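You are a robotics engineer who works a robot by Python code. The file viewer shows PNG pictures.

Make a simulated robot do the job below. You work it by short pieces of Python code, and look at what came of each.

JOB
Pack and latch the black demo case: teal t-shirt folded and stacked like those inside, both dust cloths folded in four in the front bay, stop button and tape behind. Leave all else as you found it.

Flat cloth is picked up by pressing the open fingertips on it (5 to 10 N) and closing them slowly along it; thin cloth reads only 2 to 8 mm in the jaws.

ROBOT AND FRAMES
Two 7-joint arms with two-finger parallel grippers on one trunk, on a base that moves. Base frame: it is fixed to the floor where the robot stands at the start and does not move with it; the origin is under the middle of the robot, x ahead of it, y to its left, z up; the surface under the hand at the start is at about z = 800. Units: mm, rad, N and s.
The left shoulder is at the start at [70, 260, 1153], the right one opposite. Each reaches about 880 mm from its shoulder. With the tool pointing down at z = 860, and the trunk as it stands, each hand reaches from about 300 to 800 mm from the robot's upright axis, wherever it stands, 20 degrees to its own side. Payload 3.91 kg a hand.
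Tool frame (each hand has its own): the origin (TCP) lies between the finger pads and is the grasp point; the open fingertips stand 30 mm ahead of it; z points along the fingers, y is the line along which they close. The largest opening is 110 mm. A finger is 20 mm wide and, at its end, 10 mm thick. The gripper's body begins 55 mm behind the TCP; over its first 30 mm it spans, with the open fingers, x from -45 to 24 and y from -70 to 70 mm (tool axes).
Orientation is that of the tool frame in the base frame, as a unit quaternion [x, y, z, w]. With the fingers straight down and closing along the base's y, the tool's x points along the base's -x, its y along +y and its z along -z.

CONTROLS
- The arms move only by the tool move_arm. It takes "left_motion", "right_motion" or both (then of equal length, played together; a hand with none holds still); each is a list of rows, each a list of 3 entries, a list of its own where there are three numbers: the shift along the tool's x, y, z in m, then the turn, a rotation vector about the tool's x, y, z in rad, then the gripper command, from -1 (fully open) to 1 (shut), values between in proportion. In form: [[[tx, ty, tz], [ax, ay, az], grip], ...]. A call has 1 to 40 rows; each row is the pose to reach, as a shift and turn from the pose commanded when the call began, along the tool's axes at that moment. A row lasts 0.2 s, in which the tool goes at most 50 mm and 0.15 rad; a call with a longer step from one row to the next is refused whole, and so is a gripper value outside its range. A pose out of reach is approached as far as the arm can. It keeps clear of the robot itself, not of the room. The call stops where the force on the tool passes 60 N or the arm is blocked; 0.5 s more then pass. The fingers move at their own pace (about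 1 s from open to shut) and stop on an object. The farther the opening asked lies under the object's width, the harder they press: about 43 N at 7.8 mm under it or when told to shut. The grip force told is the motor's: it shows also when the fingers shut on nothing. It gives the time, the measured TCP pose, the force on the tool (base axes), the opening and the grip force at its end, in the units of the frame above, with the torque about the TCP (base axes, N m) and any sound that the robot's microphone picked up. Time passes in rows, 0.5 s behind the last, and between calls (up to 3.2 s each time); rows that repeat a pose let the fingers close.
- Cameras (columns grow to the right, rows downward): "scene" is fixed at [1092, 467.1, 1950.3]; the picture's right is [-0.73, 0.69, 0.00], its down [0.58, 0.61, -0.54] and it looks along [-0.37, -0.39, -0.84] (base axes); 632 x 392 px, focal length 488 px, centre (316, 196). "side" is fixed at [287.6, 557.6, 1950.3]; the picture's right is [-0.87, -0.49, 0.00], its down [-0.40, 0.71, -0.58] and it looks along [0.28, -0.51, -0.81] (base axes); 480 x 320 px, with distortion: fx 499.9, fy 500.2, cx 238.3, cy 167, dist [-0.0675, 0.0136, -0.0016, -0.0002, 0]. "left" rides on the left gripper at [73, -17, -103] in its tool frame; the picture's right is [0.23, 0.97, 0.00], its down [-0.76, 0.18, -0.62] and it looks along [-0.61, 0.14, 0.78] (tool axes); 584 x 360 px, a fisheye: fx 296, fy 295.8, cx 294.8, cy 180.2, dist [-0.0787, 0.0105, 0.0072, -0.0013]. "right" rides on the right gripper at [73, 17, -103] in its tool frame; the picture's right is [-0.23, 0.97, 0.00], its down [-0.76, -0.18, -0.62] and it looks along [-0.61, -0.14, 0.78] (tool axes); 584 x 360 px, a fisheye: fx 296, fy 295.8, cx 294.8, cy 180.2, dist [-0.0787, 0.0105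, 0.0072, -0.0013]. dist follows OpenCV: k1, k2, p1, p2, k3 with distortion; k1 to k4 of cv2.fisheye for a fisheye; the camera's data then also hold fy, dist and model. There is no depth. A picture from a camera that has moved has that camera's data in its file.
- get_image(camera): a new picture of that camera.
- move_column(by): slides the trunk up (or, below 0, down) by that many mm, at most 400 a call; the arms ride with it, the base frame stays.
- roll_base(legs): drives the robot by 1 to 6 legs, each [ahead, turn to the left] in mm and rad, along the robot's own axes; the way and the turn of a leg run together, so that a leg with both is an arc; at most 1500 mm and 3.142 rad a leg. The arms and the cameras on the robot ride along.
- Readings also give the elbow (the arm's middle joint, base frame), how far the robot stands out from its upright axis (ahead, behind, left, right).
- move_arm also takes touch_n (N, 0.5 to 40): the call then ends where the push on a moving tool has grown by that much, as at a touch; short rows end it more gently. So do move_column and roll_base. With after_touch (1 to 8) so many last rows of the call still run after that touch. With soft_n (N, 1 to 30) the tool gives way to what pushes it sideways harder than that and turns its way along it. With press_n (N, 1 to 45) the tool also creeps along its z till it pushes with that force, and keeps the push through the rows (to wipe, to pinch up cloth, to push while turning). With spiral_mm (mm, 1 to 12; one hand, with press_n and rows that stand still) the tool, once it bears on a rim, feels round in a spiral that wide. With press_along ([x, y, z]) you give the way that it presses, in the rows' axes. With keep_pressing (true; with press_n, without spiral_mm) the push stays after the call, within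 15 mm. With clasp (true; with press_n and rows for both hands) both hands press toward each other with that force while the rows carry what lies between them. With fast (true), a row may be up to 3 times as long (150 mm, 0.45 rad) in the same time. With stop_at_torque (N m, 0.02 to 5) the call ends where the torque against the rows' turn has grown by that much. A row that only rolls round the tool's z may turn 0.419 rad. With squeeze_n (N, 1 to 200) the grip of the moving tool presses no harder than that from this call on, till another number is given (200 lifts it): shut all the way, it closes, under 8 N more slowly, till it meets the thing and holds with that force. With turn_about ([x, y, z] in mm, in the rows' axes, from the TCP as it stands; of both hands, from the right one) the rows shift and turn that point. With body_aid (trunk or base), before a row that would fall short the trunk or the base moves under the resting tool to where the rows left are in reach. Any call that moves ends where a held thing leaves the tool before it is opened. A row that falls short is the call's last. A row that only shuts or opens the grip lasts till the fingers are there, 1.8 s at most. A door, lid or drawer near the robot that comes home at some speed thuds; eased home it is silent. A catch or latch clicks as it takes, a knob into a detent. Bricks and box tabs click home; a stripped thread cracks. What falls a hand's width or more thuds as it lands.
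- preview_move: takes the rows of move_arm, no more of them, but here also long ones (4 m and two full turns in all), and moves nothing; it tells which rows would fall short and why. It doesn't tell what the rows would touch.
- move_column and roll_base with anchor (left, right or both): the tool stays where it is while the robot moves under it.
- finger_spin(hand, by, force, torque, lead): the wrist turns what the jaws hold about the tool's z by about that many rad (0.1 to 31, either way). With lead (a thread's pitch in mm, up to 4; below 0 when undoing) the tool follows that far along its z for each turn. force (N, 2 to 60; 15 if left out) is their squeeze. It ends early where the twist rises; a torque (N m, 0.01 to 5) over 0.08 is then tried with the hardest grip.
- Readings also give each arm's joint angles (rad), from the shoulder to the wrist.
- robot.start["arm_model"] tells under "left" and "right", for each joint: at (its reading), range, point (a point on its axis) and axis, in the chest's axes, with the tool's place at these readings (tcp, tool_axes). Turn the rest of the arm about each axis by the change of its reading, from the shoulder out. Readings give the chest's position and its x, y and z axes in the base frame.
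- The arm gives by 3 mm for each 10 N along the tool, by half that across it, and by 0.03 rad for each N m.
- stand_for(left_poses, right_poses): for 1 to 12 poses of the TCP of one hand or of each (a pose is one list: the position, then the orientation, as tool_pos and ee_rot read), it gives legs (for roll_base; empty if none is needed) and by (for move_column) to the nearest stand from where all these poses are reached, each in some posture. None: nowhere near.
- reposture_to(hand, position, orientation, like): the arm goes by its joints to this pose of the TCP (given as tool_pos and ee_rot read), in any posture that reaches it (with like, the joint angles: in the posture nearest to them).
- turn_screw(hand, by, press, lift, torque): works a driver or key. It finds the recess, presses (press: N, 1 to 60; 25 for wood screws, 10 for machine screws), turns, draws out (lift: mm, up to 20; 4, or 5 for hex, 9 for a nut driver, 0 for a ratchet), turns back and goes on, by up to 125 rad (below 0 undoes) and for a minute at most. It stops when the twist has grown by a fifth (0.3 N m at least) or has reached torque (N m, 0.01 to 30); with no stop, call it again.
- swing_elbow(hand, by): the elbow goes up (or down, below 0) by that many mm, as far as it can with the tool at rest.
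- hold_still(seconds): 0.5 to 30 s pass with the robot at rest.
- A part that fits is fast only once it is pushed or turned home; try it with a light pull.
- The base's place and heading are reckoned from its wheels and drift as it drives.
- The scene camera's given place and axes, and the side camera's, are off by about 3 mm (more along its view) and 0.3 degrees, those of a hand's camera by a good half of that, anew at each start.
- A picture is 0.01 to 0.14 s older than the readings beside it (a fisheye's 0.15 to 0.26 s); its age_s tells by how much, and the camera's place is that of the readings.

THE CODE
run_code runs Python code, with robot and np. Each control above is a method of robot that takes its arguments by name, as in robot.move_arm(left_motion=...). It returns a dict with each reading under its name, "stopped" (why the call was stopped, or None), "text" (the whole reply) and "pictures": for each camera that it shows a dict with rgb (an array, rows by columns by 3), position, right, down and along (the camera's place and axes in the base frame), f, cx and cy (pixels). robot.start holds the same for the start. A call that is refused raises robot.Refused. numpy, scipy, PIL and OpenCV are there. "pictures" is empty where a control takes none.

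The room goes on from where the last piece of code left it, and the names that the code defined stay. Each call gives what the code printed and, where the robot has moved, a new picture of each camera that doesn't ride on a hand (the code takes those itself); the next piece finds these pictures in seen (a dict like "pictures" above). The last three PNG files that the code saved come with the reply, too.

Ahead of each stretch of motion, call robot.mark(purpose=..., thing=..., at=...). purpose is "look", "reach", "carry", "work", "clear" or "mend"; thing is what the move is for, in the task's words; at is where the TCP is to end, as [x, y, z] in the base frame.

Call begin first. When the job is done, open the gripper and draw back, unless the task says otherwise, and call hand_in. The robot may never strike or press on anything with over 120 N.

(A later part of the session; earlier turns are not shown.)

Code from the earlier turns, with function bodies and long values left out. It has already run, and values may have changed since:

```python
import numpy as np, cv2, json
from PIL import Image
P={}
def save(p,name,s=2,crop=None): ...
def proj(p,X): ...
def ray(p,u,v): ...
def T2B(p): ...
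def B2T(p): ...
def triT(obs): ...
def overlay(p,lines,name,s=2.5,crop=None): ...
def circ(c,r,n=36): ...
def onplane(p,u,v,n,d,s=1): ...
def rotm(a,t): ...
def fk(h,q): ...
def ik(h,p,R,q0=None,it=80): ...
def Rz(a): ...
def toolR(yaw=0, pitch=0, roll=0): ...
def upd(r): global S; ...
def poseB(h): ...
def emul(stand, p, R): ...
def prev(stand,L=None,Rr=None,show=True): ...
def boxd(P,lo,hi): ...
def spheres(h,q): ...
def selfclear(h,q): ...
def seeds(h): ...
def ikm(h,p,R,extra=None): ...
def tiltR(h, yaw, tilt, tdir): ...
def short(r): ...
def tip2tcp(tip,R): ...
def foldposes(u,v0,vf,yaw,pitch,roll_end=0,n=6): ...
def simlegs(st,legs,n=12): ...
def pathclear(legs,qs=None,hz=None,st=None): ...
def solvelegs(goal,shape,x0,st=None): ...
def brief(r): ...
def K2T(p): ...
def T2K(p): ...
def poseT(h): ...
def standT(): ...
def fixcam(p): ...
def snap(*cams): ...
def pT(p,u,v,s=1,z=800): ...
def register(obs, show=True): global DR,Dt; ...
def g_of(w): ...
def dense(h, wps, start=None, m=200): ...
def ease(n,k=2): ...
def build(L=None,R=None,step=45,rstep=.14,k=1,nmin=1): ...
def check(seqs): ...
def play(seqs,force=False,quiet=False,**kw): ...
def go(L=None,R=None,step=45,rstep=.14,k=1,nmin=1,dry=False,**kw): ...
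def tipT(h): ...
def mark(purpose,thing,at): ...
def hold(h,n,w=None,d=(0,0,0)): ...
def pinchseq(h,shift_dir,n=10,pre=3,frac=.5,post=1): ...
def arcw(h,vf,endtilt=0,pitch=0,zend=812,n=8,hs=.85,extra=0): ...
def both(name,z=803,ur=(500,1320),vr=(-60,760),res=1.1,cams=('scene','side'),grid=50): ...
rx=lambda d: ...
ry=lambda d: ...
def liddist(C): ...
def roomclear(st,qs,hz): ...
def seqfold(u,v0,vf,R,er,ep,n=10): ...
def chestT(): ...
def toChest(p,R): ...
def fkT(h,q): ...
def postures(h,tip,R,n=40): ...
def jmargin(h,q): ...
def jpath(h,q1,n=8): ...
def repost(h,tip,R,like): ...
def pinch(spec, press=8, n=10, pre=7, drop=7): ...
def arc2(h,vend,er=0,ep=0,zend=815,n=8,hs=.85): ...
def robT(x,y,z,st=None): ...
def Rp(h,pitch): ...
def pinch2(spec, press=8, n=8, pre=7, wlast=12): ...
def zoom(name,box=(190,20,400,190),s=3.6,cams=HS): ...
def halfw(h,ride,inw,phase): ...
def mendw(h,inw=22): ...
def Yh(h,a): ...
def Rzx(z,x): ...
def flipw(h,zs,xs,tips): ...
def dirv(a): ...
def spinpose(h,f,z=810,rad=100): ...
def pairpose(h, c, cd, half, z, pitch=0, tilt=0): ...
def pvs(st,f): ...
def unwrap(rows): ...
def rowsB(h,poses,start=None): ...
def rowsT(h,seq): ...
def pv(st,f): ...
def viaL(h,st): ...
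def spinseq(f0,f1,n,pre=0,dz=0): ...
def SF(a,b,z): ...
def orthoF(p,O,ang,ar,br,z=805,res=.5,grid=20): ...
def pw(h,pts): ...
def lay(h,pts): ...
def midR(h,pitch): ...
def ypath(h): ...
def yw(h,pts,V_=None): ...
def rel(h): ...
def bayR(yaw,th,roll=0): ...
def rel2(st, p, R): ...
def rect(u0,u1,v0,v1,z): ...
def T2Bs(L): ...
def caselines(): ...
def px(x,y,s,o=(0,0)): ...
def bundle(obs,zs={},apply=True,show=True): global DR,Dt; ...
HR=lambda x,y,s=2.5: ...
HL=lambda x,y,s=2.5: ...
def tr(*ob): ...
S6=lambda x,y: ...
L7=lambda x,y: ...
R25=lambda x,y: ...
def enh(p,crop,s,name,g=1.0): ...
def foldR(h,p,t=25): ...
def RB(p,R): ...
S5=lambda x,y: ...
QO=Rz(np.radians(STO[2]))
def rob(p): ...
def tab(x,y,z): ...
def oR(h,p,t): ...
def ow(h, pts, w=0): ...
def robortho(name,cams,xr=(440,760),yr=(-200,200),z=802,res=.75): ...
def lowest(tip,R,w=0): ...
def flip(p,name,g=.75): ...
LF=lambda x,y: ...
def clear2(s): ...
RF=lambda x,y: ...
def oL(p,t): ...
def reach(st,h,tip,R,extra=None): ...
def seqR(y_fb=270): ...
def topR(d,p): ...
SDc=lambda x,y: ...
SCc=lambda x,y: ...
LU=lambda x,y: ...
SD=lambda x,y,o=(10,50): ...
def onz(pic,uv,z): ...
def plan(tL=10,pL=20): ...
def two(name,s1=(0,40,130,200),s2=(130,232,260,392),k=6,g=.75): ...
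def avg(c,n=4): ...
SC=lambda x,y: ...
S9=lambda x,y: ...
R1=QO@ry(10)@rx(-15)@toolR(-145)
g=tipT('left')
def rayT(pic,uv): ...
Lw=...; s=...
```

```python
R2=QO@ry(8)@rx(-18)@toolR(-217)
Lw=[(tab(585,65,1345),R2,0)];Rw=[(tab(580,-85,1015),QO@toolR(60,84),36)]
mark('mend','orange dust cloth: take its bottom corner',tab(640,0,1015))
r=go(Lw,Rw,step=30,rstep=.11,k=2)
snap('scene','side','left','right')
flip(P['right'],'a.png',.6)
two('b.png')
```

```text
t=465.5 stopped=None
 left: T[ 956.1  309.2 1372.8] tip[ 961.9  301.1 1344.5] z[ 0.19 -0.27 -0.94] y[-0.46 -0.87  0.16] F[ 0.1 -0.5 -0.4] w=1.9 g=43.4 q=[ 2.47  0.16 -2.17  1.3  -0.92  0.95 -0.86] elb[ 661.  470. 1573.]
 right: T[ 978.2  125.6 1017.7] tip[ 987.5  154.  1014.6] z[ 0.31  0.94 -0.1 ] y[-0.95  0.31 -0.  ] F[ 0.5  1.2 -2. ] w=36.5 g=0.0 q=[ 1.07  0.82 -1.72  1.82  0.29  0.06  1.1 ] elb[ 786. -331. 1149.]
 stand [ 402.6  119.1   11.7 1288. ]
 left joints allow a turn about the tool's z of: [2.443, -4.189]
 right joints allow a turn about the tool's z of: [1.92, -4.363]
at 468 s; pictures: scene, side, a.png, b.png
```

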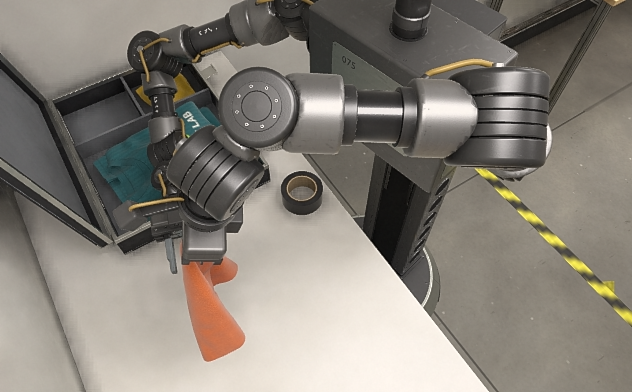

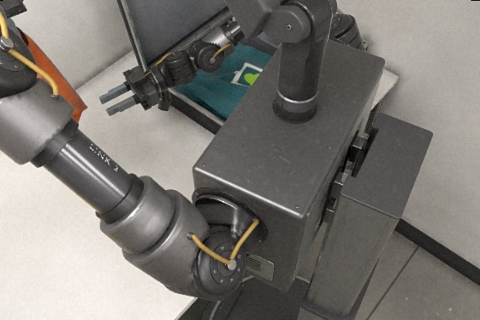

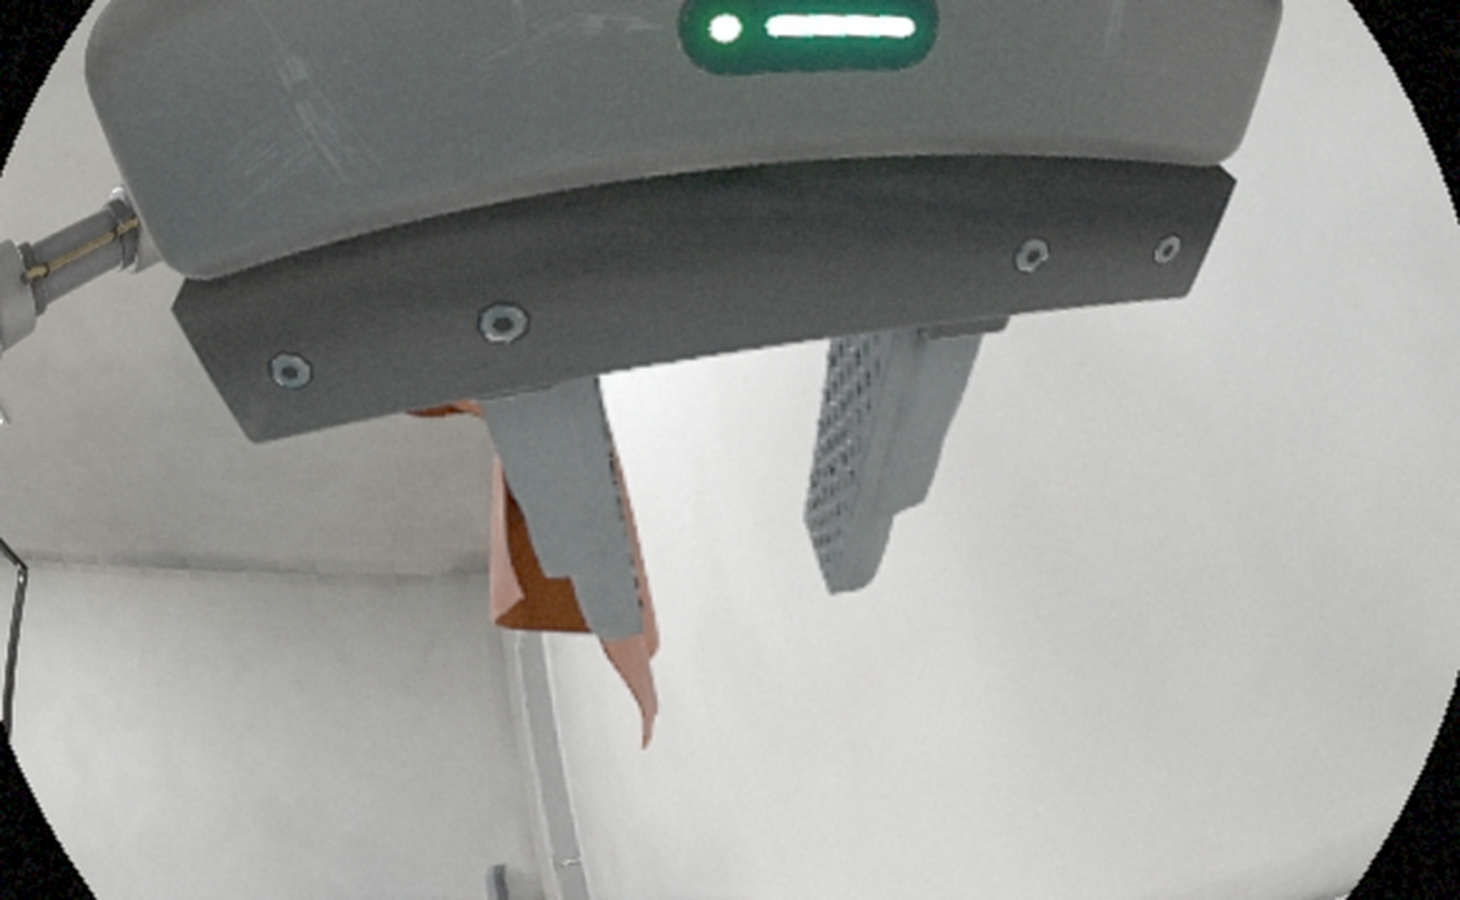

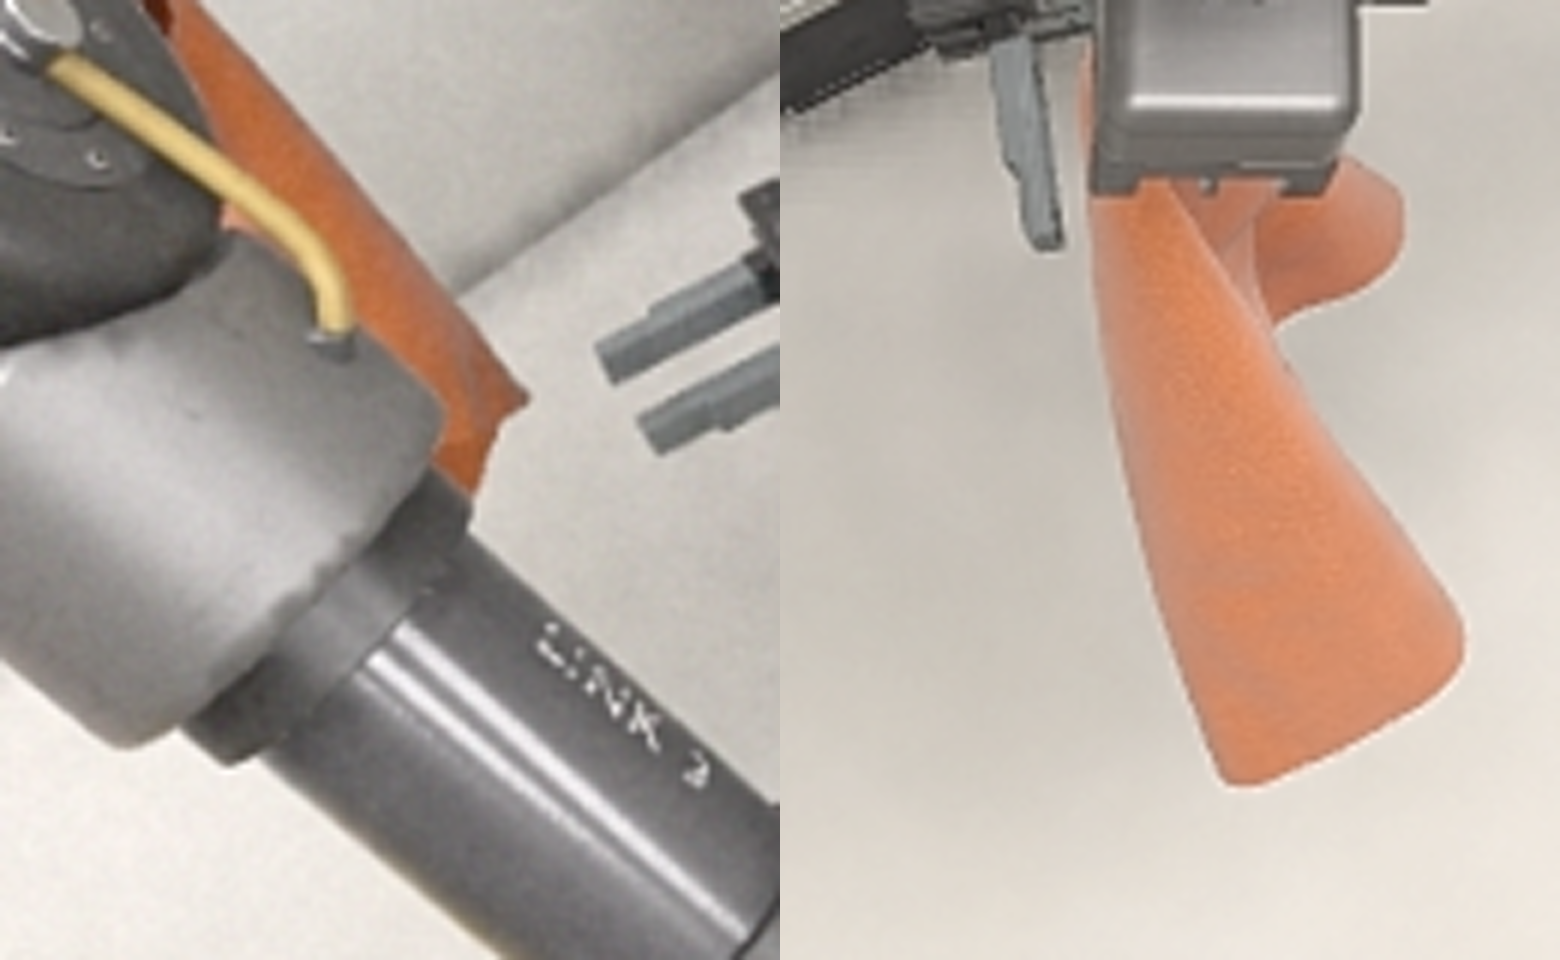

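```python
pr,Rr=poseT('right');tipr=tipT('right')
f=[tipr+s_*(36.5/2+5)*Rr[:,1] for s_ in(1,-1)]
pf=np.array([((proj(P['side'],T2B(x))-[0,40]+.5)*6-.5) for x in f]);print(pf.round())
off=pf.mean(0)-np.array([(606,365),(649,437)]).mean(0);print(off)
SDc=lambda x,y:(P['side'],px(x+off[0],y+off[1],6,(0,40)))
Kd={}
for nm,ob in {'D':[RF(645,749),SDc(529,402)],'e':[RF(657,712),SDc(500,425)],'e2':[RF(600,640),SDc(470,312)],'e3':[RF(658,648),SDc(475,490)]}.items():
    X,e=tr(*ob);Kd[nm]=X;print(nm,rob(X).round(),e,'tool',(Rr.T@(X-tipr)).round(1),round(np.linalg.norm(X-tipT('left'))))
avg('right',3)
a=P['right']['rgb'][::-1,::-1][220:320,190:290]
Image.fromarray((255*(a/255)**.7).astype(np.uint8)).resize((1000,1000),Image.BICUBIC).save('a.png')
avg('side',3);enh(P['side'],(50,70,130,130),14,'b.png',.7)
```

```text
[[661. 427.]
 [617. 357.]]
[11.37039324 -9.07312954]
D [ 595.  -48. 1006.] [25.9, 25.9] tool [ 4.8  5.6 40.3] 357
e [ 602.  -34. 1012.] [17.9, 17.9] tool [-3.5  6.6 55.1] 347
e2 [ 601.  -35. 1052.] [36.9, 36.9] tool [-42.4   6.4  50.1] 310
e3 [ 603.  -13. 1022.] [2.0, 2.0] tool [-14.6  16.1  72.7] 333
at 468 s; pictures: a.png, b.png
```

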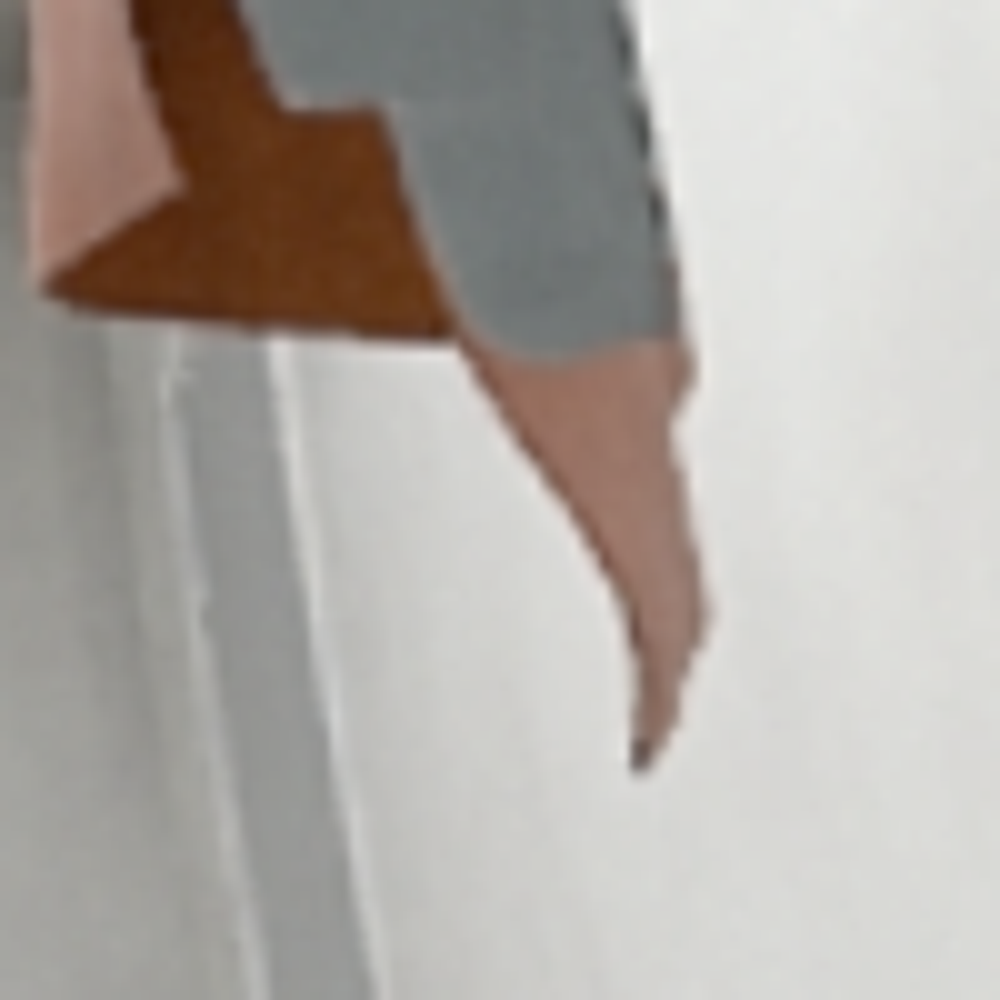

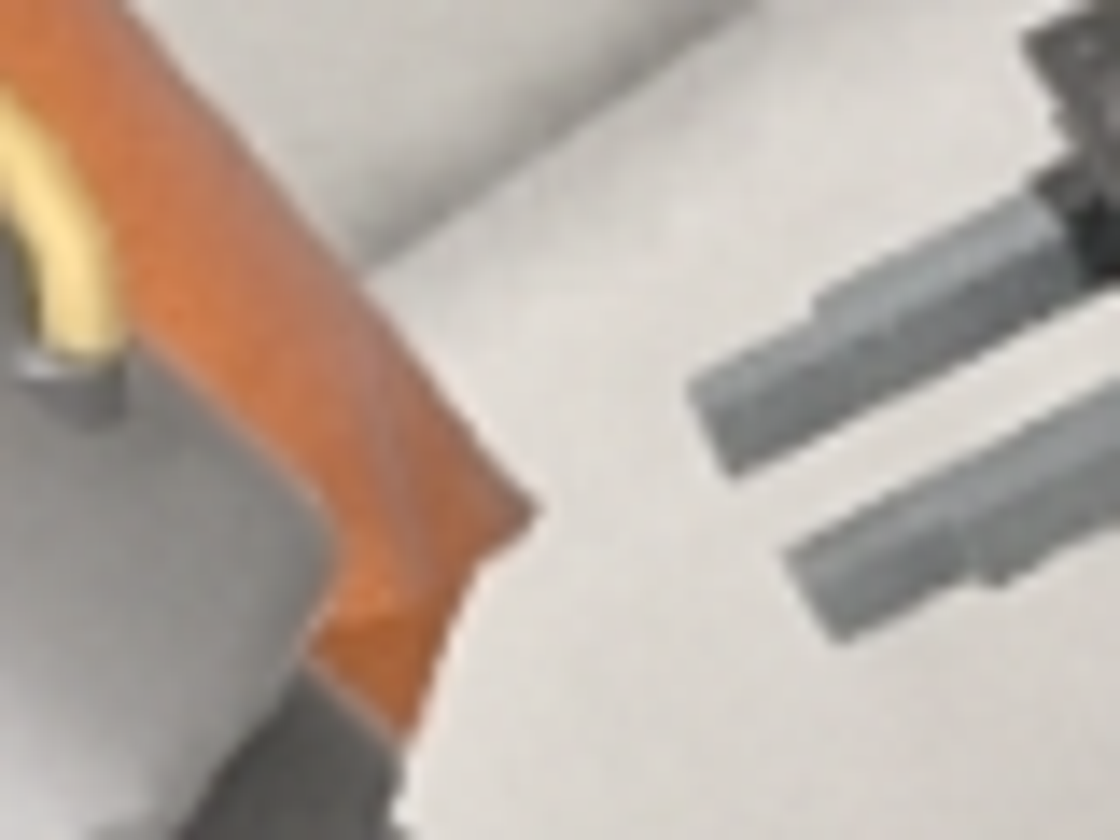

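```python
o,d=rayT(*RF(645,749));PRb=P['right']
for k in range(170,290,15):
    X=o+d*k;print(k,rob(X).round(),'tool',(Rr.T@(X-tipr)).round(1),round(np.linalg.norm(X-tipT('left'))),((proj(P['side'],T2B(X))-[0,40]+.5)*6-.5-off).round(),((proj(P['scene'],T2B(X))-[130,232]+.5)*6-.5+[780,0]).round())
```

```text
170 [574. -49. 985.] tool [26.7 23.1 30.6] 377 [604. 508.] [1204.  310.]
185 [580. -36. 987.] tool [22.6 23.7 45. ] 371 [570. 520.] [1209.  346.]
200 [587. -23. 990.] tool [18.6 24.3 59.4] 365 [537. 531.] [1215.  381.]
215 [594. -10. 992.] tool [14.5 24.9 73.9] 360 [503. 543.] [1221.  418.]
230 [601.   3. 995.] tool [10.5 25.5 88.3] 355 [469. 554.] [1227.  455.]
245 [608.  16. 997.] tool [  6.4  26.  102.7] 351 [435. 566.] [1233.  493.]
260 [ 615.   29. 1000.] tool [  2.4  26.6 117.2] 348 [400. 578.] [1239.  532.]
275 [ 622.   42. 1003.] tool [ -1.7  27.2 131.6] 345 [365. 590.] [1246.  572.]
at 468 s; pictures: none, as the robot has not moved
```

```python
tg=tipr+Rr@np.array([-12,28,50.])
r=go(None,[(tg,Rr,36)],step=20,k=1)
snap('scene','side','right')
flip(P['right'],'a.png',.6)
enh(P['side'],(40,70,130,150),12,'b.png',.7)
```

```text
t=469.4 stopped=None
 left: T[ 956.3  309.5 1372.7] tip[ 962.1  301.4 1344.4] z[ 0.19 -0.27 -0.94] y[-0.46 -0.87  0.16] F[ 0.2 -0.5 -0.5] w=1.9 g=43.0 q=[ 2.47  0.16 -2.17  1.3  -0.92  0.95 -0.86] elb[ 661.  470. 1573.]
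 right: T[ 967.4  182.9 1024.5] tip[ 976.8  211.2 1021.4] z[ 0.31  0.94 -0.1 ] y[-0.95  0.32 -0.  ] F[ 0.5  1.3 -1.9] w=36.5 g=0.0 q=[ 1.06  0.7  -1.68  1.83  0.26 -0.06  1.09] elb[ 805. -292. 1135.]
 stand [ 402.7  119.3   11.7 1288. ]
 right joints allow a turn about the tool's z of: [2.094, -4.363]
at 470 s; pictures: scene, side, a.png, b.png
```

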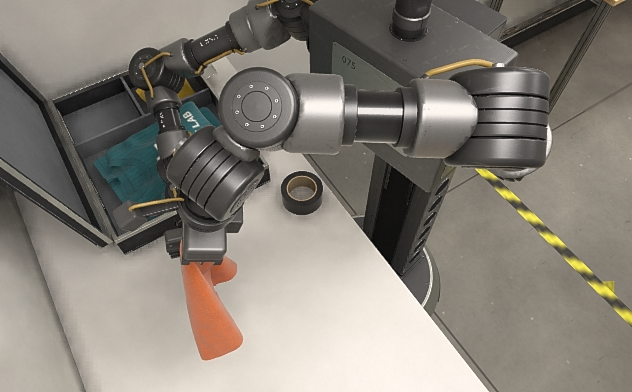

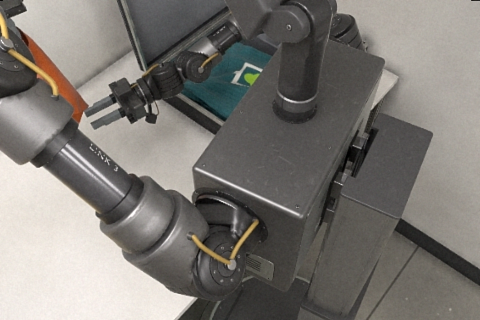

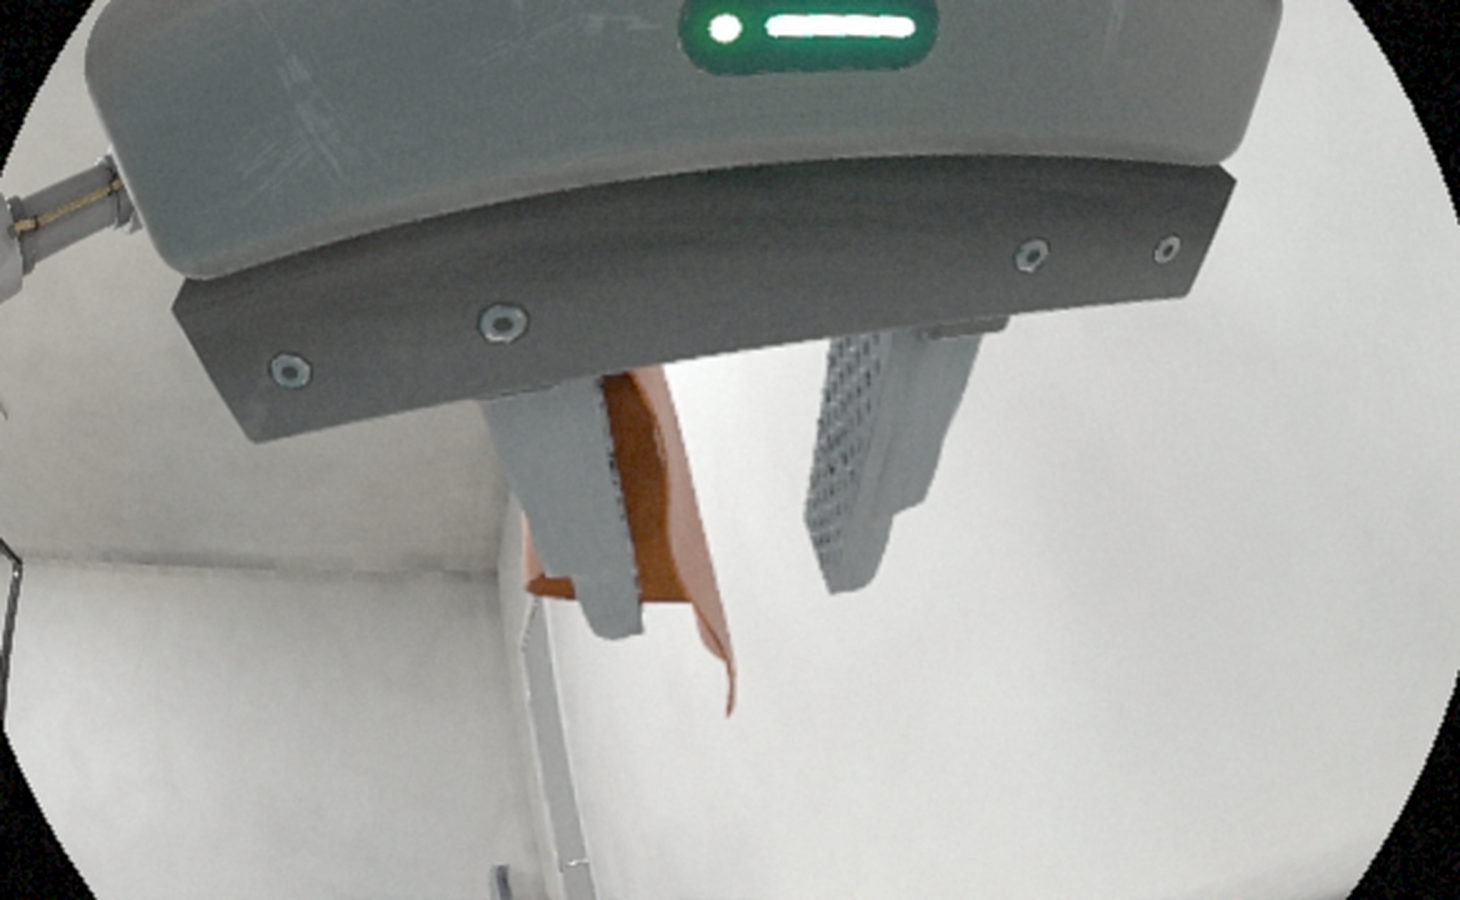

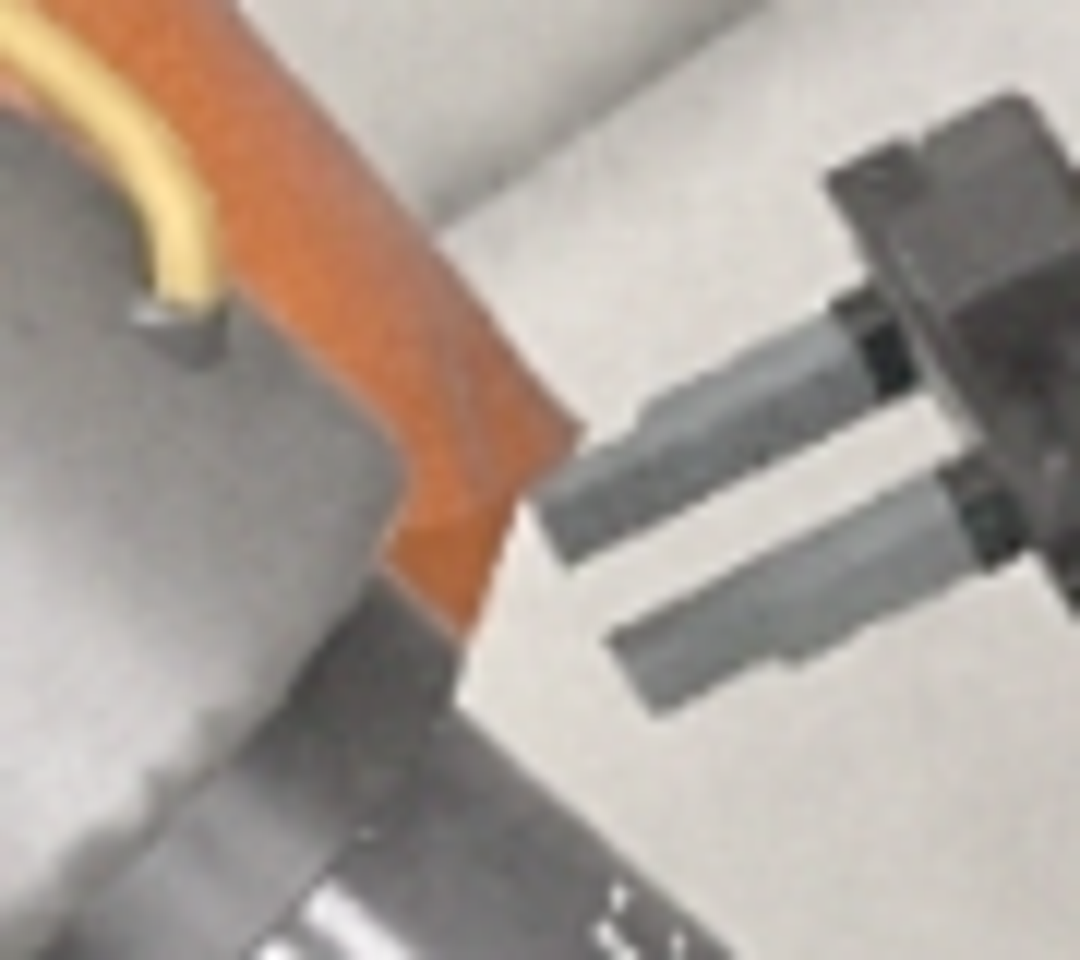

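```python
pr,Rr=poseT('right');tipr=tipT('right')
X,e=tr(RF(729,717),(PRb,px(1459-645,899-749,2.5)));print(rob(X).round(),e,'tool',(Rr.T@(X-tipr)).round(1),round(np.linalg.norm(X-tipT('left'))))
X2,e=tr(RF(528,590),(PRb,px(1459-496,899-622,2.5)));print(rob(X2).round(),e,'tool',(Rr.T@(X2-tipr)).round(1),round(np.linalg.norm(X2-tipT('left'))))
for uv in [(725,662),(690,600),(670,530),(660,430)]:
    o,d=rayT(*RF(*uv));o=Rr.T@(o-tipr);d=Rr.T@d
    print(uv,[(o+d*(z-o[2])/d[2]).round().tolist() for z in (30,50,70,90)])
```

```text
[ 617.   33. 1002.] [1.3, 1.3] tool [12.3 -0.9 71.1] 345
[ 606.  151. 1097.] [0.1, 0.1] tool [-92.2  67.3 157.7] 263
(725, 662) [[9.0, 0.0, 30.0], [2.0, -2.0, 50.0], [-6.0, -4.0, 70.0], [-14.0, -5.0, 90.0]]
(690, 600) [[-9.0, 5.0, 30.0], [-19.0, 3.0, 50.0], [-29.0, 2.0, 70.0], [-39.0, 1.0, 90.0]]
(670, 530) [[-30.0, 6.0, 30.0], [-43.0, 4.0, 50.0], [-55.0, 3.0, 70.0], [-68.0, 2.0, 90.0]]
(660, 430) [[-64.0, 2.0, 30.0], [-81.0, 0.0, 50.0], [-97.0, -1.0, 70.0], [-114.0, -3.0, 90.0]]
at 470 s; pictures: none, as the robot has not moved
```

```python
tg=tipr+Rr@np.array([-5,-1.5,87.])
s=build(None,[(tg,Rr,36)],step=22)
s['right']+=[(s['right'][-1][0],Rr,0)]
print(clear2(s))
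r=play(s)
snap('scene','side','right','left')
flip(P['right'],'a.png',.6)
save(P['left'],'b.png',2)
```

```text
{'arms': 287, 'lid': 168, 'wallR': 309, 'wallB': 245, 'ik': 0}
t=472.1 stopped=None
 left: T[ 956.2  309.4 1372.8] tip[ 962.1  301.3 1344.5] z[ 0.19 -0.27 -0.94] y[-0.46 -0.87  0.16] F[ 0.2 -0.5 -0.3] w=1.9 g=43.0 q=[ 2.47  0.16 -2.17  1.31 -0.92  0.95 -0.85] elb[ 661.  470. 1574.]
 right: T[ 996.2  264.9 1021.2] tip[1005.6  293.2 1018.1] z[ 0.31  0.94 -0.1 ] y[-0.95  0.31 -0.  ] F[ 0.6  1.2 -2. ] w=1.9 g=42.8 q=[ 1.1   0.48 -1.68  1.6   0.24 -0.07  1.14] elb[ 835. -212. 1127.]
 stand [ 402.7  119.1   11.7 1289. ]
 right joints allow a turn about the tool's z of: [2.793, -4.538]
at 473 s; pictures: scene, side, a.png, b.png
```

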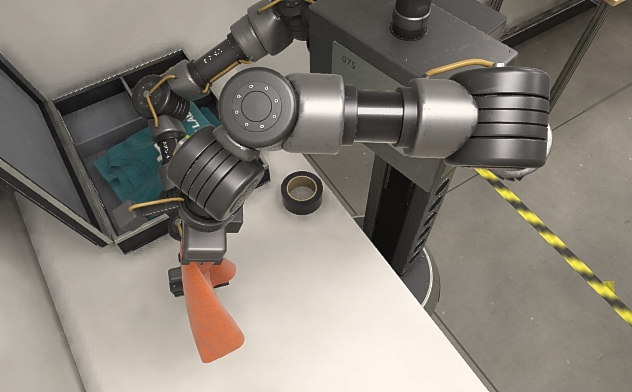

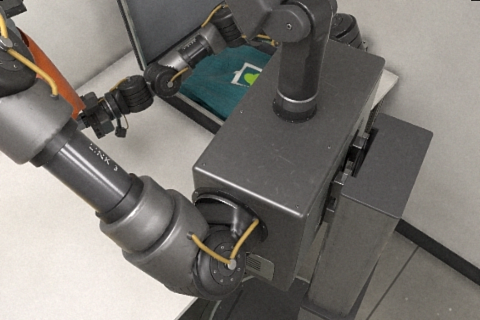

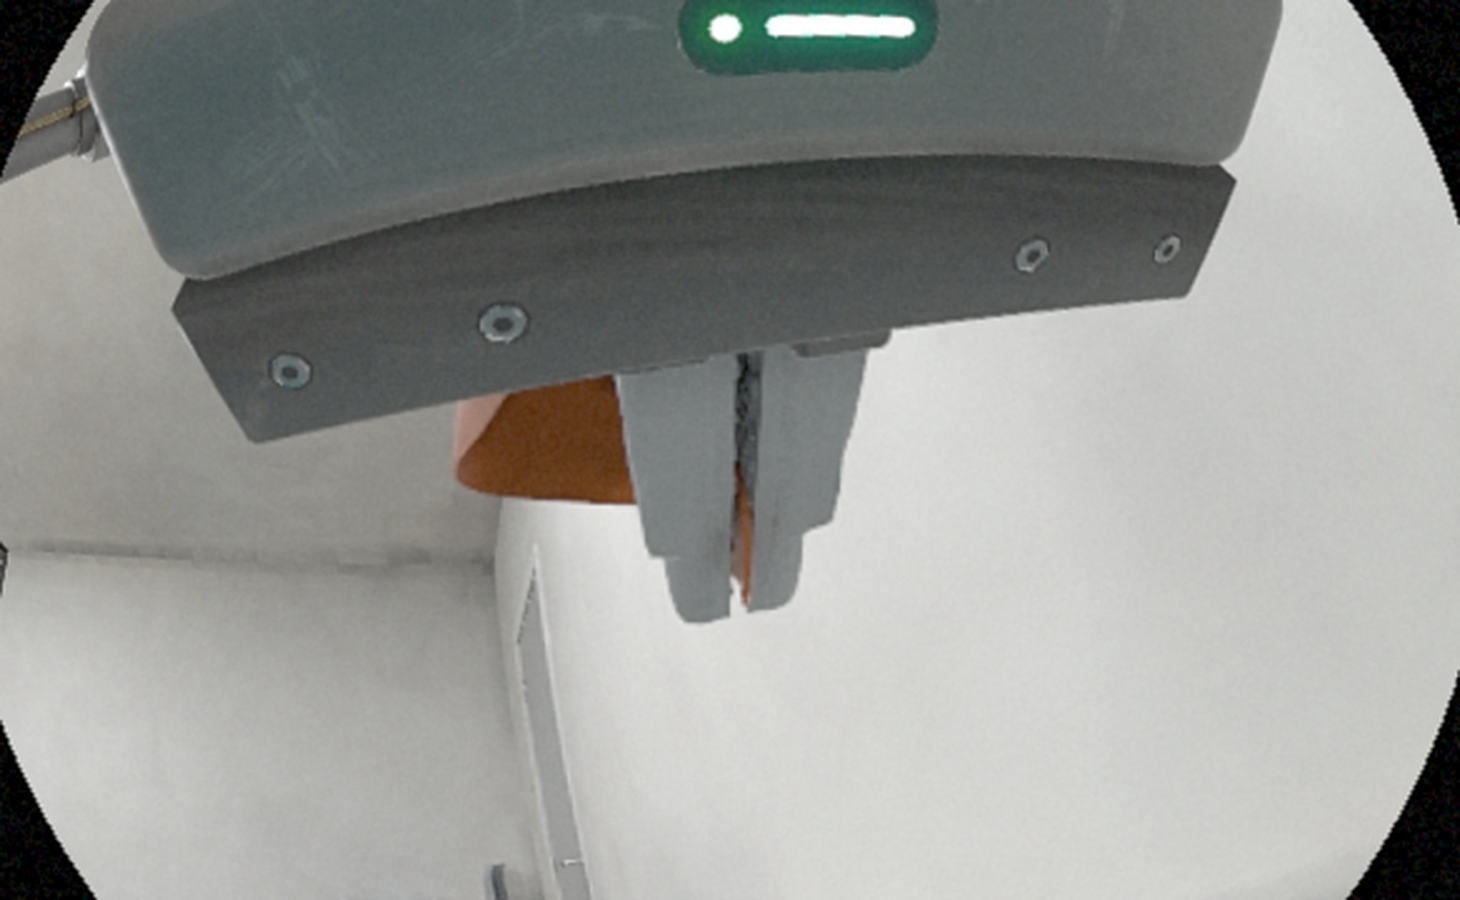

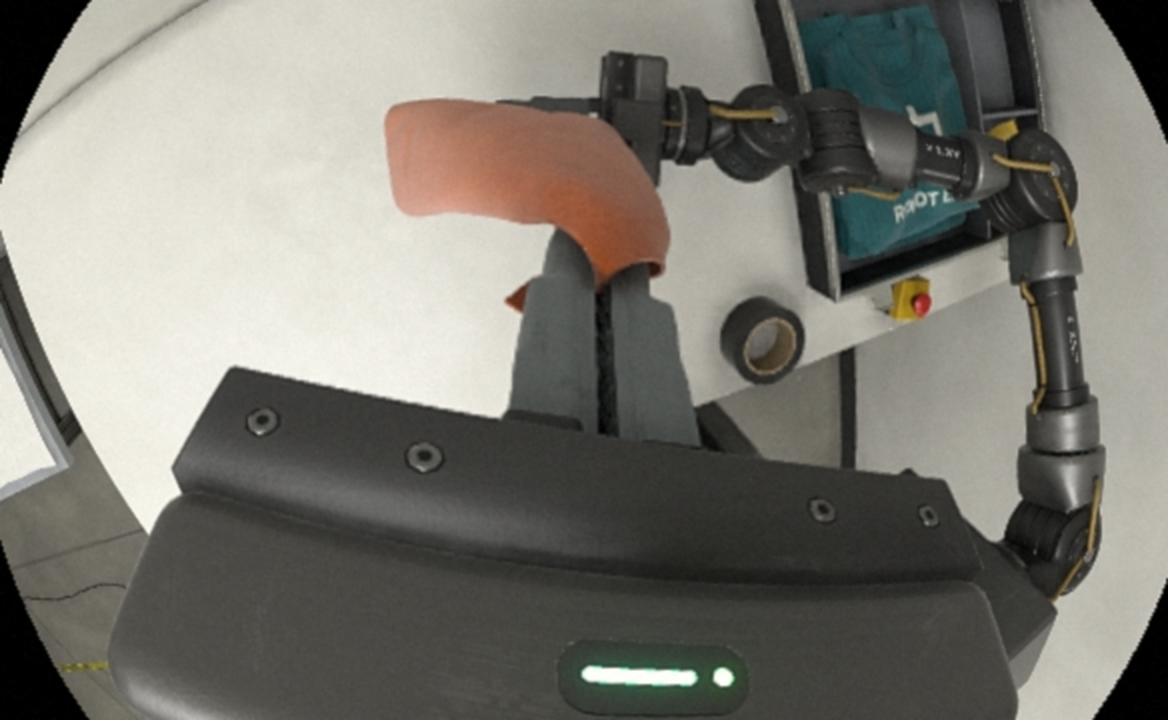

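```python
Rr=poseT('right')[1];Rl=poseT('left')[1];print(rob(tipT('right')),rob(tipT('left')))
def rolled(az,p,ang): return QO@toolR(az,p)@Rz(np.radians(ang))
print(np.abs(rolled(80,72,-180)-topR(80,72)).max(),np.abs(rolled(80,108,-180)-topR(80,72)).max())
def plan(az=80):
    Rw=[(tab(618,-10,1100),rolled(64,82,-45),0,260),(tab(615,-45,1200),rolled(70,78,-100),0,300),(tab(615,-60,1255),rolled(74,75,-130),0,170),(tab(618,-72,1298),rolled(78,73,-165),0,300),(tab(620,-75,1312),rolled(az,72,-180),0,300)]
    Lw=[(tab(570,125,1325),QO@ry(8)@rx(-15)@toolR(-205),0,260),(tab(545,170,1285),QO@ry(8)@rx(-12)@toolR(-180),0,300),(tab(535,185,1285),QO@ry(8)@rx(-15)@toolR(-160),44,170),(tab(495,215,1200),QO@toolR(-100,38),42,300),(tab(490,80,1062),QO@toolR(-45,78),38,300)]
    return build(Lw,Rw,step=42,rstep=.145,k=1)
s=plan();print(len(s['left']),check(s),clear2(s))
```

```text
[ 625.68591941   47.76698172 1018.083966  ] [ 584.73833934   64.51872884 1344.5172102 ]
2.480654570646834e-16 0.6180339887498949
38 every row is in reach {'arms': 227, 'lid': 108, 'wallR': 286, 'wallB': 186, 'ik': 0}
at 473 s; pictures: scene, side
```

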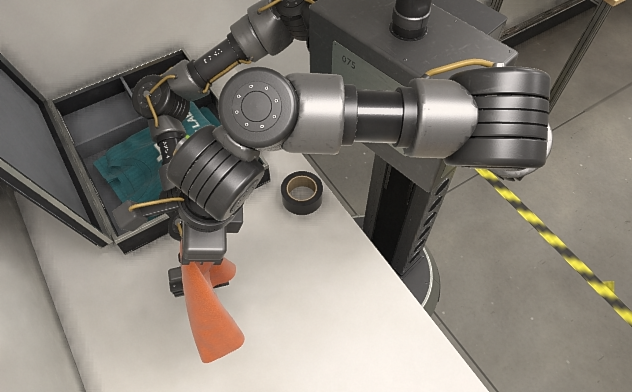

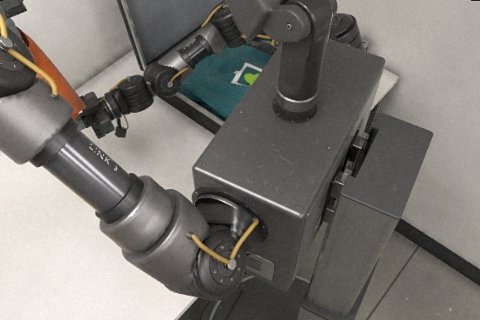

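```python
mark('mend','orange dust cloth: hang it from the flat corner',tab(615,-100,1320))
r=play(s)
snap('scene','side','left','right')
flip(P['left'],'a.png',.6)
two('b.png',(0,0,130,160),(90,200,220,360))
```

```text
t=481.1 stopped=None
 left: T[ 841.2  315.  1068.3] tip[ 865.8  298.9 1062.1] z[ 0.82 -0.54 -0.21] y[0.55 0.84 0.  ] F[ 0.6 -1.  -0.5] w=38.1 g=0.0 q=[ 1.02  0.88 -1.75  2.37  0.46 -0.64  0.87] elb[ 597.  701. 1144.]
 right: T[1026.6  144.  1320.6] tip[1025.7  172.6 1311.5] z[-0.03  0.95 -0.3 ] y[ 1.    0.03 -0.  ] F[ 0.4  0.3 -2.1] w=1.9 g=42.9 q=[ 2.08  0.68 -2.13  1.61  0.11  0.59 -1.31] elb[ 814. -288. 1426.]
 stand [ 402.4  119.7   11.8 1287.7]
 left joints allow a turn about the tool's z of: [3.84, -2.094]
 right joints allow a turn about the tool's z of: [4.712, -1.92]
at 483 s; pictures: scene, side, a.png, b.png
```

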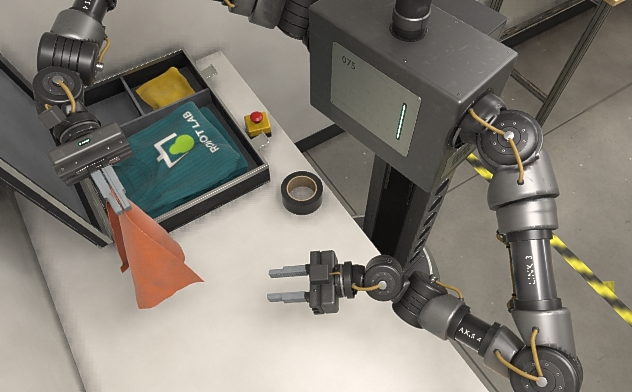

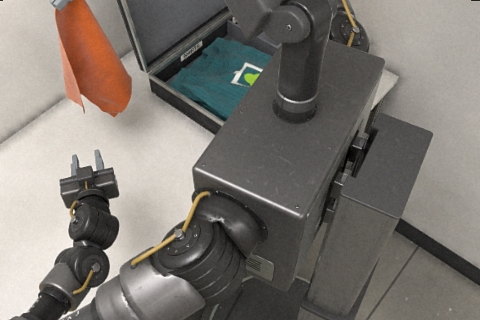

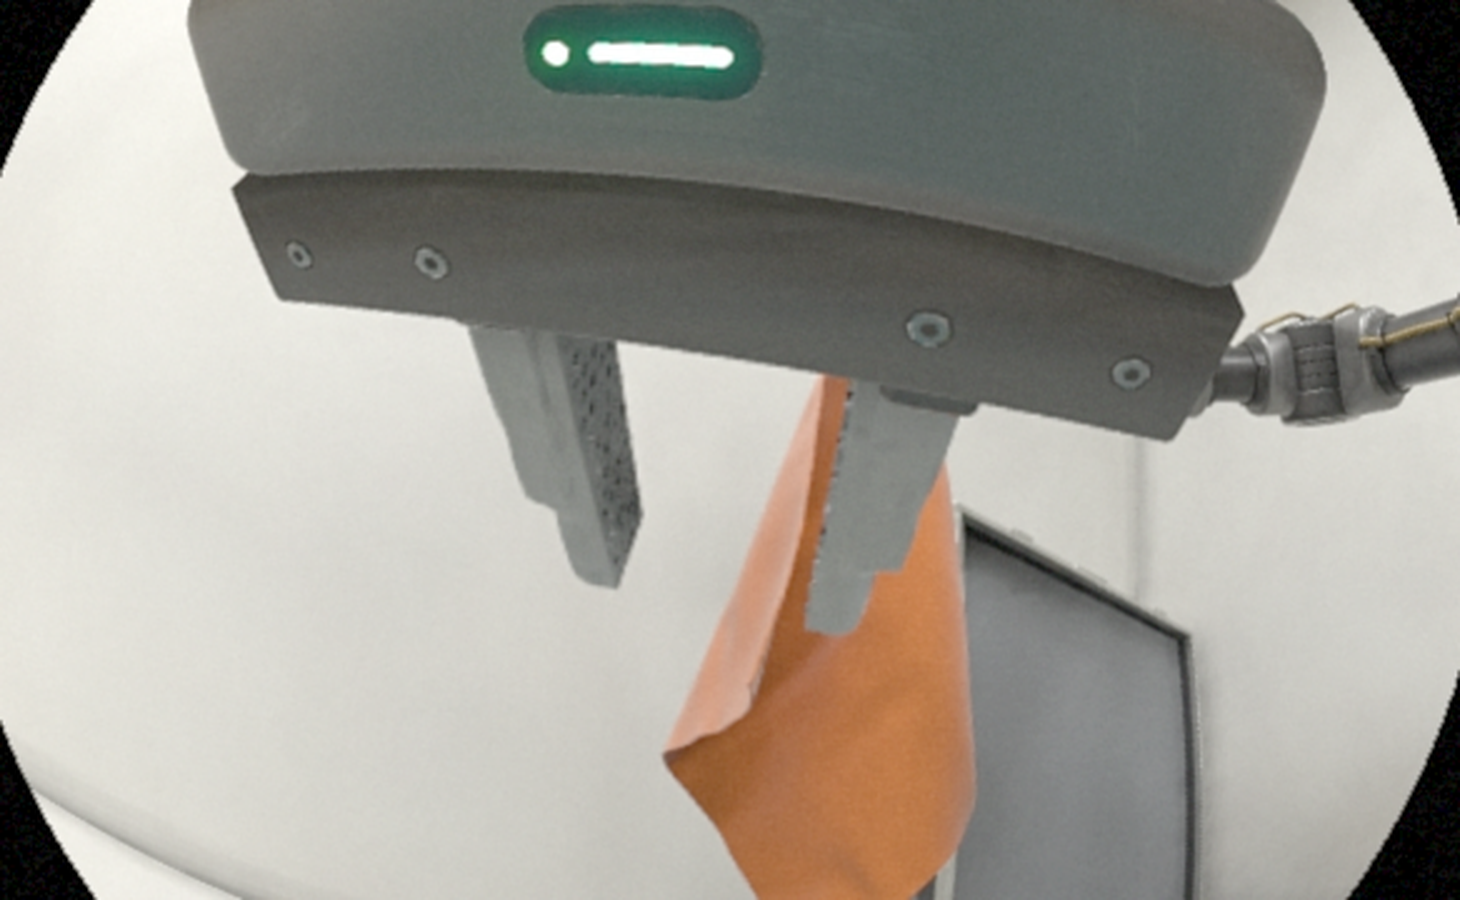

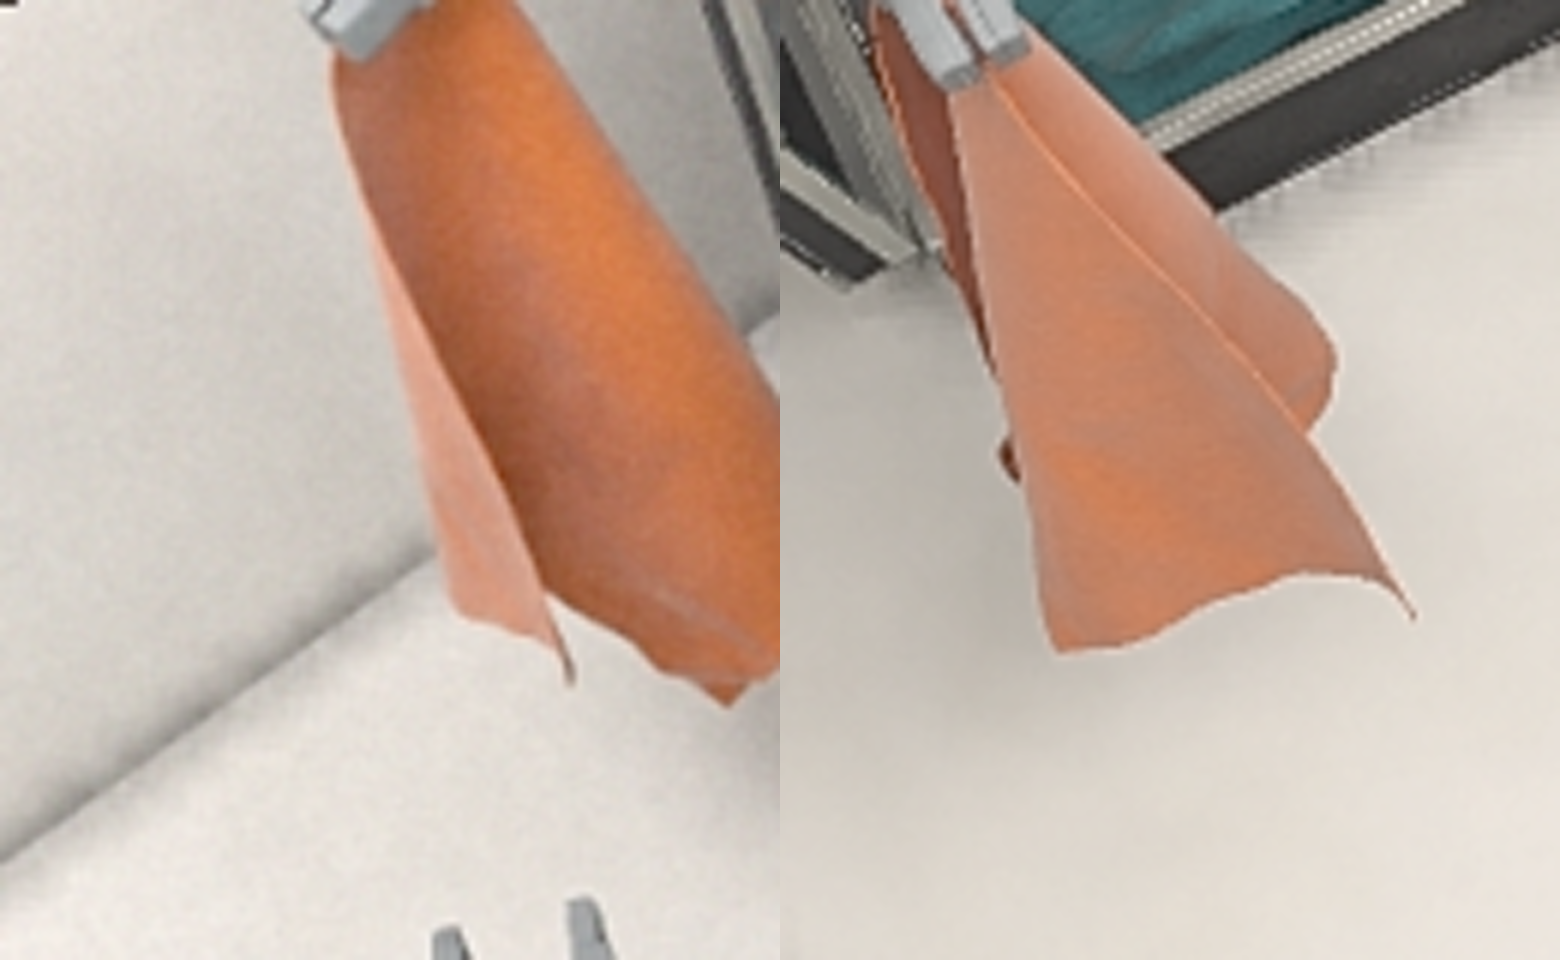

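```python
pl,Rl=poseT('left');tipl=tipT('left');g=tipT('right')
SDc=lambda x,y:(P['side'],px(x,y,6,(0,0)));SCc=lambda x,y:(P['scene'],px(x-780,y,6,(90,200)))
for nm,ob in {'FC':[LF(750,708),SDc(572,685),SCc(1416,620)],'FC2':[LF(750,708),SCc(1416,620)],'FC3':[SDc(572,685),SCc(1416,620)],'b1':[LF(735,722),SDc(548,640),SCc(1375,580)],'b2':[LF(715,735),SDc(520,634),SCc(1295,575)],'flute':[LF(667,755),SDc(460,612),SCc(1060,650)]}.items():
    X,e=tr(*ob);Kd[nm]=X;print(nm,rob(X).round(),e,'tool',(Rl.T@(X-tipl)).round(1),round(np.linalg.norm(X-g)))
avg('left',3)
a=P['left']['rgb'][::-1,::-1][230:330,240:340]
Image.fromarray((255*(a/255)**1.0).astype(np.uint8)).resize((1000,1000),Image.BICUBIC).save('a.png')
```

```text
FC [ 589.  -21. 1036.] [14.0, 22.9, 29.5] tool [ -4.3  -2.6 144.8] 282
FC2 [ 598.  -11. 1043.] [19.3, 19.3] tool [-10.4  10.5 143.1] 277
FC3 [603. -41. 989.] [19.5, 19.5] tool [ 37.5  -6.8 178.3] 325
b1 [ 602.  -34. 1038.] [6.1, 16.9, 17.7] tool [ -9.9  -2.9 162.5] 277
b2 [ 622.  -45. 1033.] [6.6, 11.6, 8.9] tool [ -8.9   3.2 185.2] 280
flute [ 685.  -73. 1014.] [12.7, 23.6, 16.7] tool [ -3.9  28.3 252.2] 304
at 488 s; pictures: a.png
```

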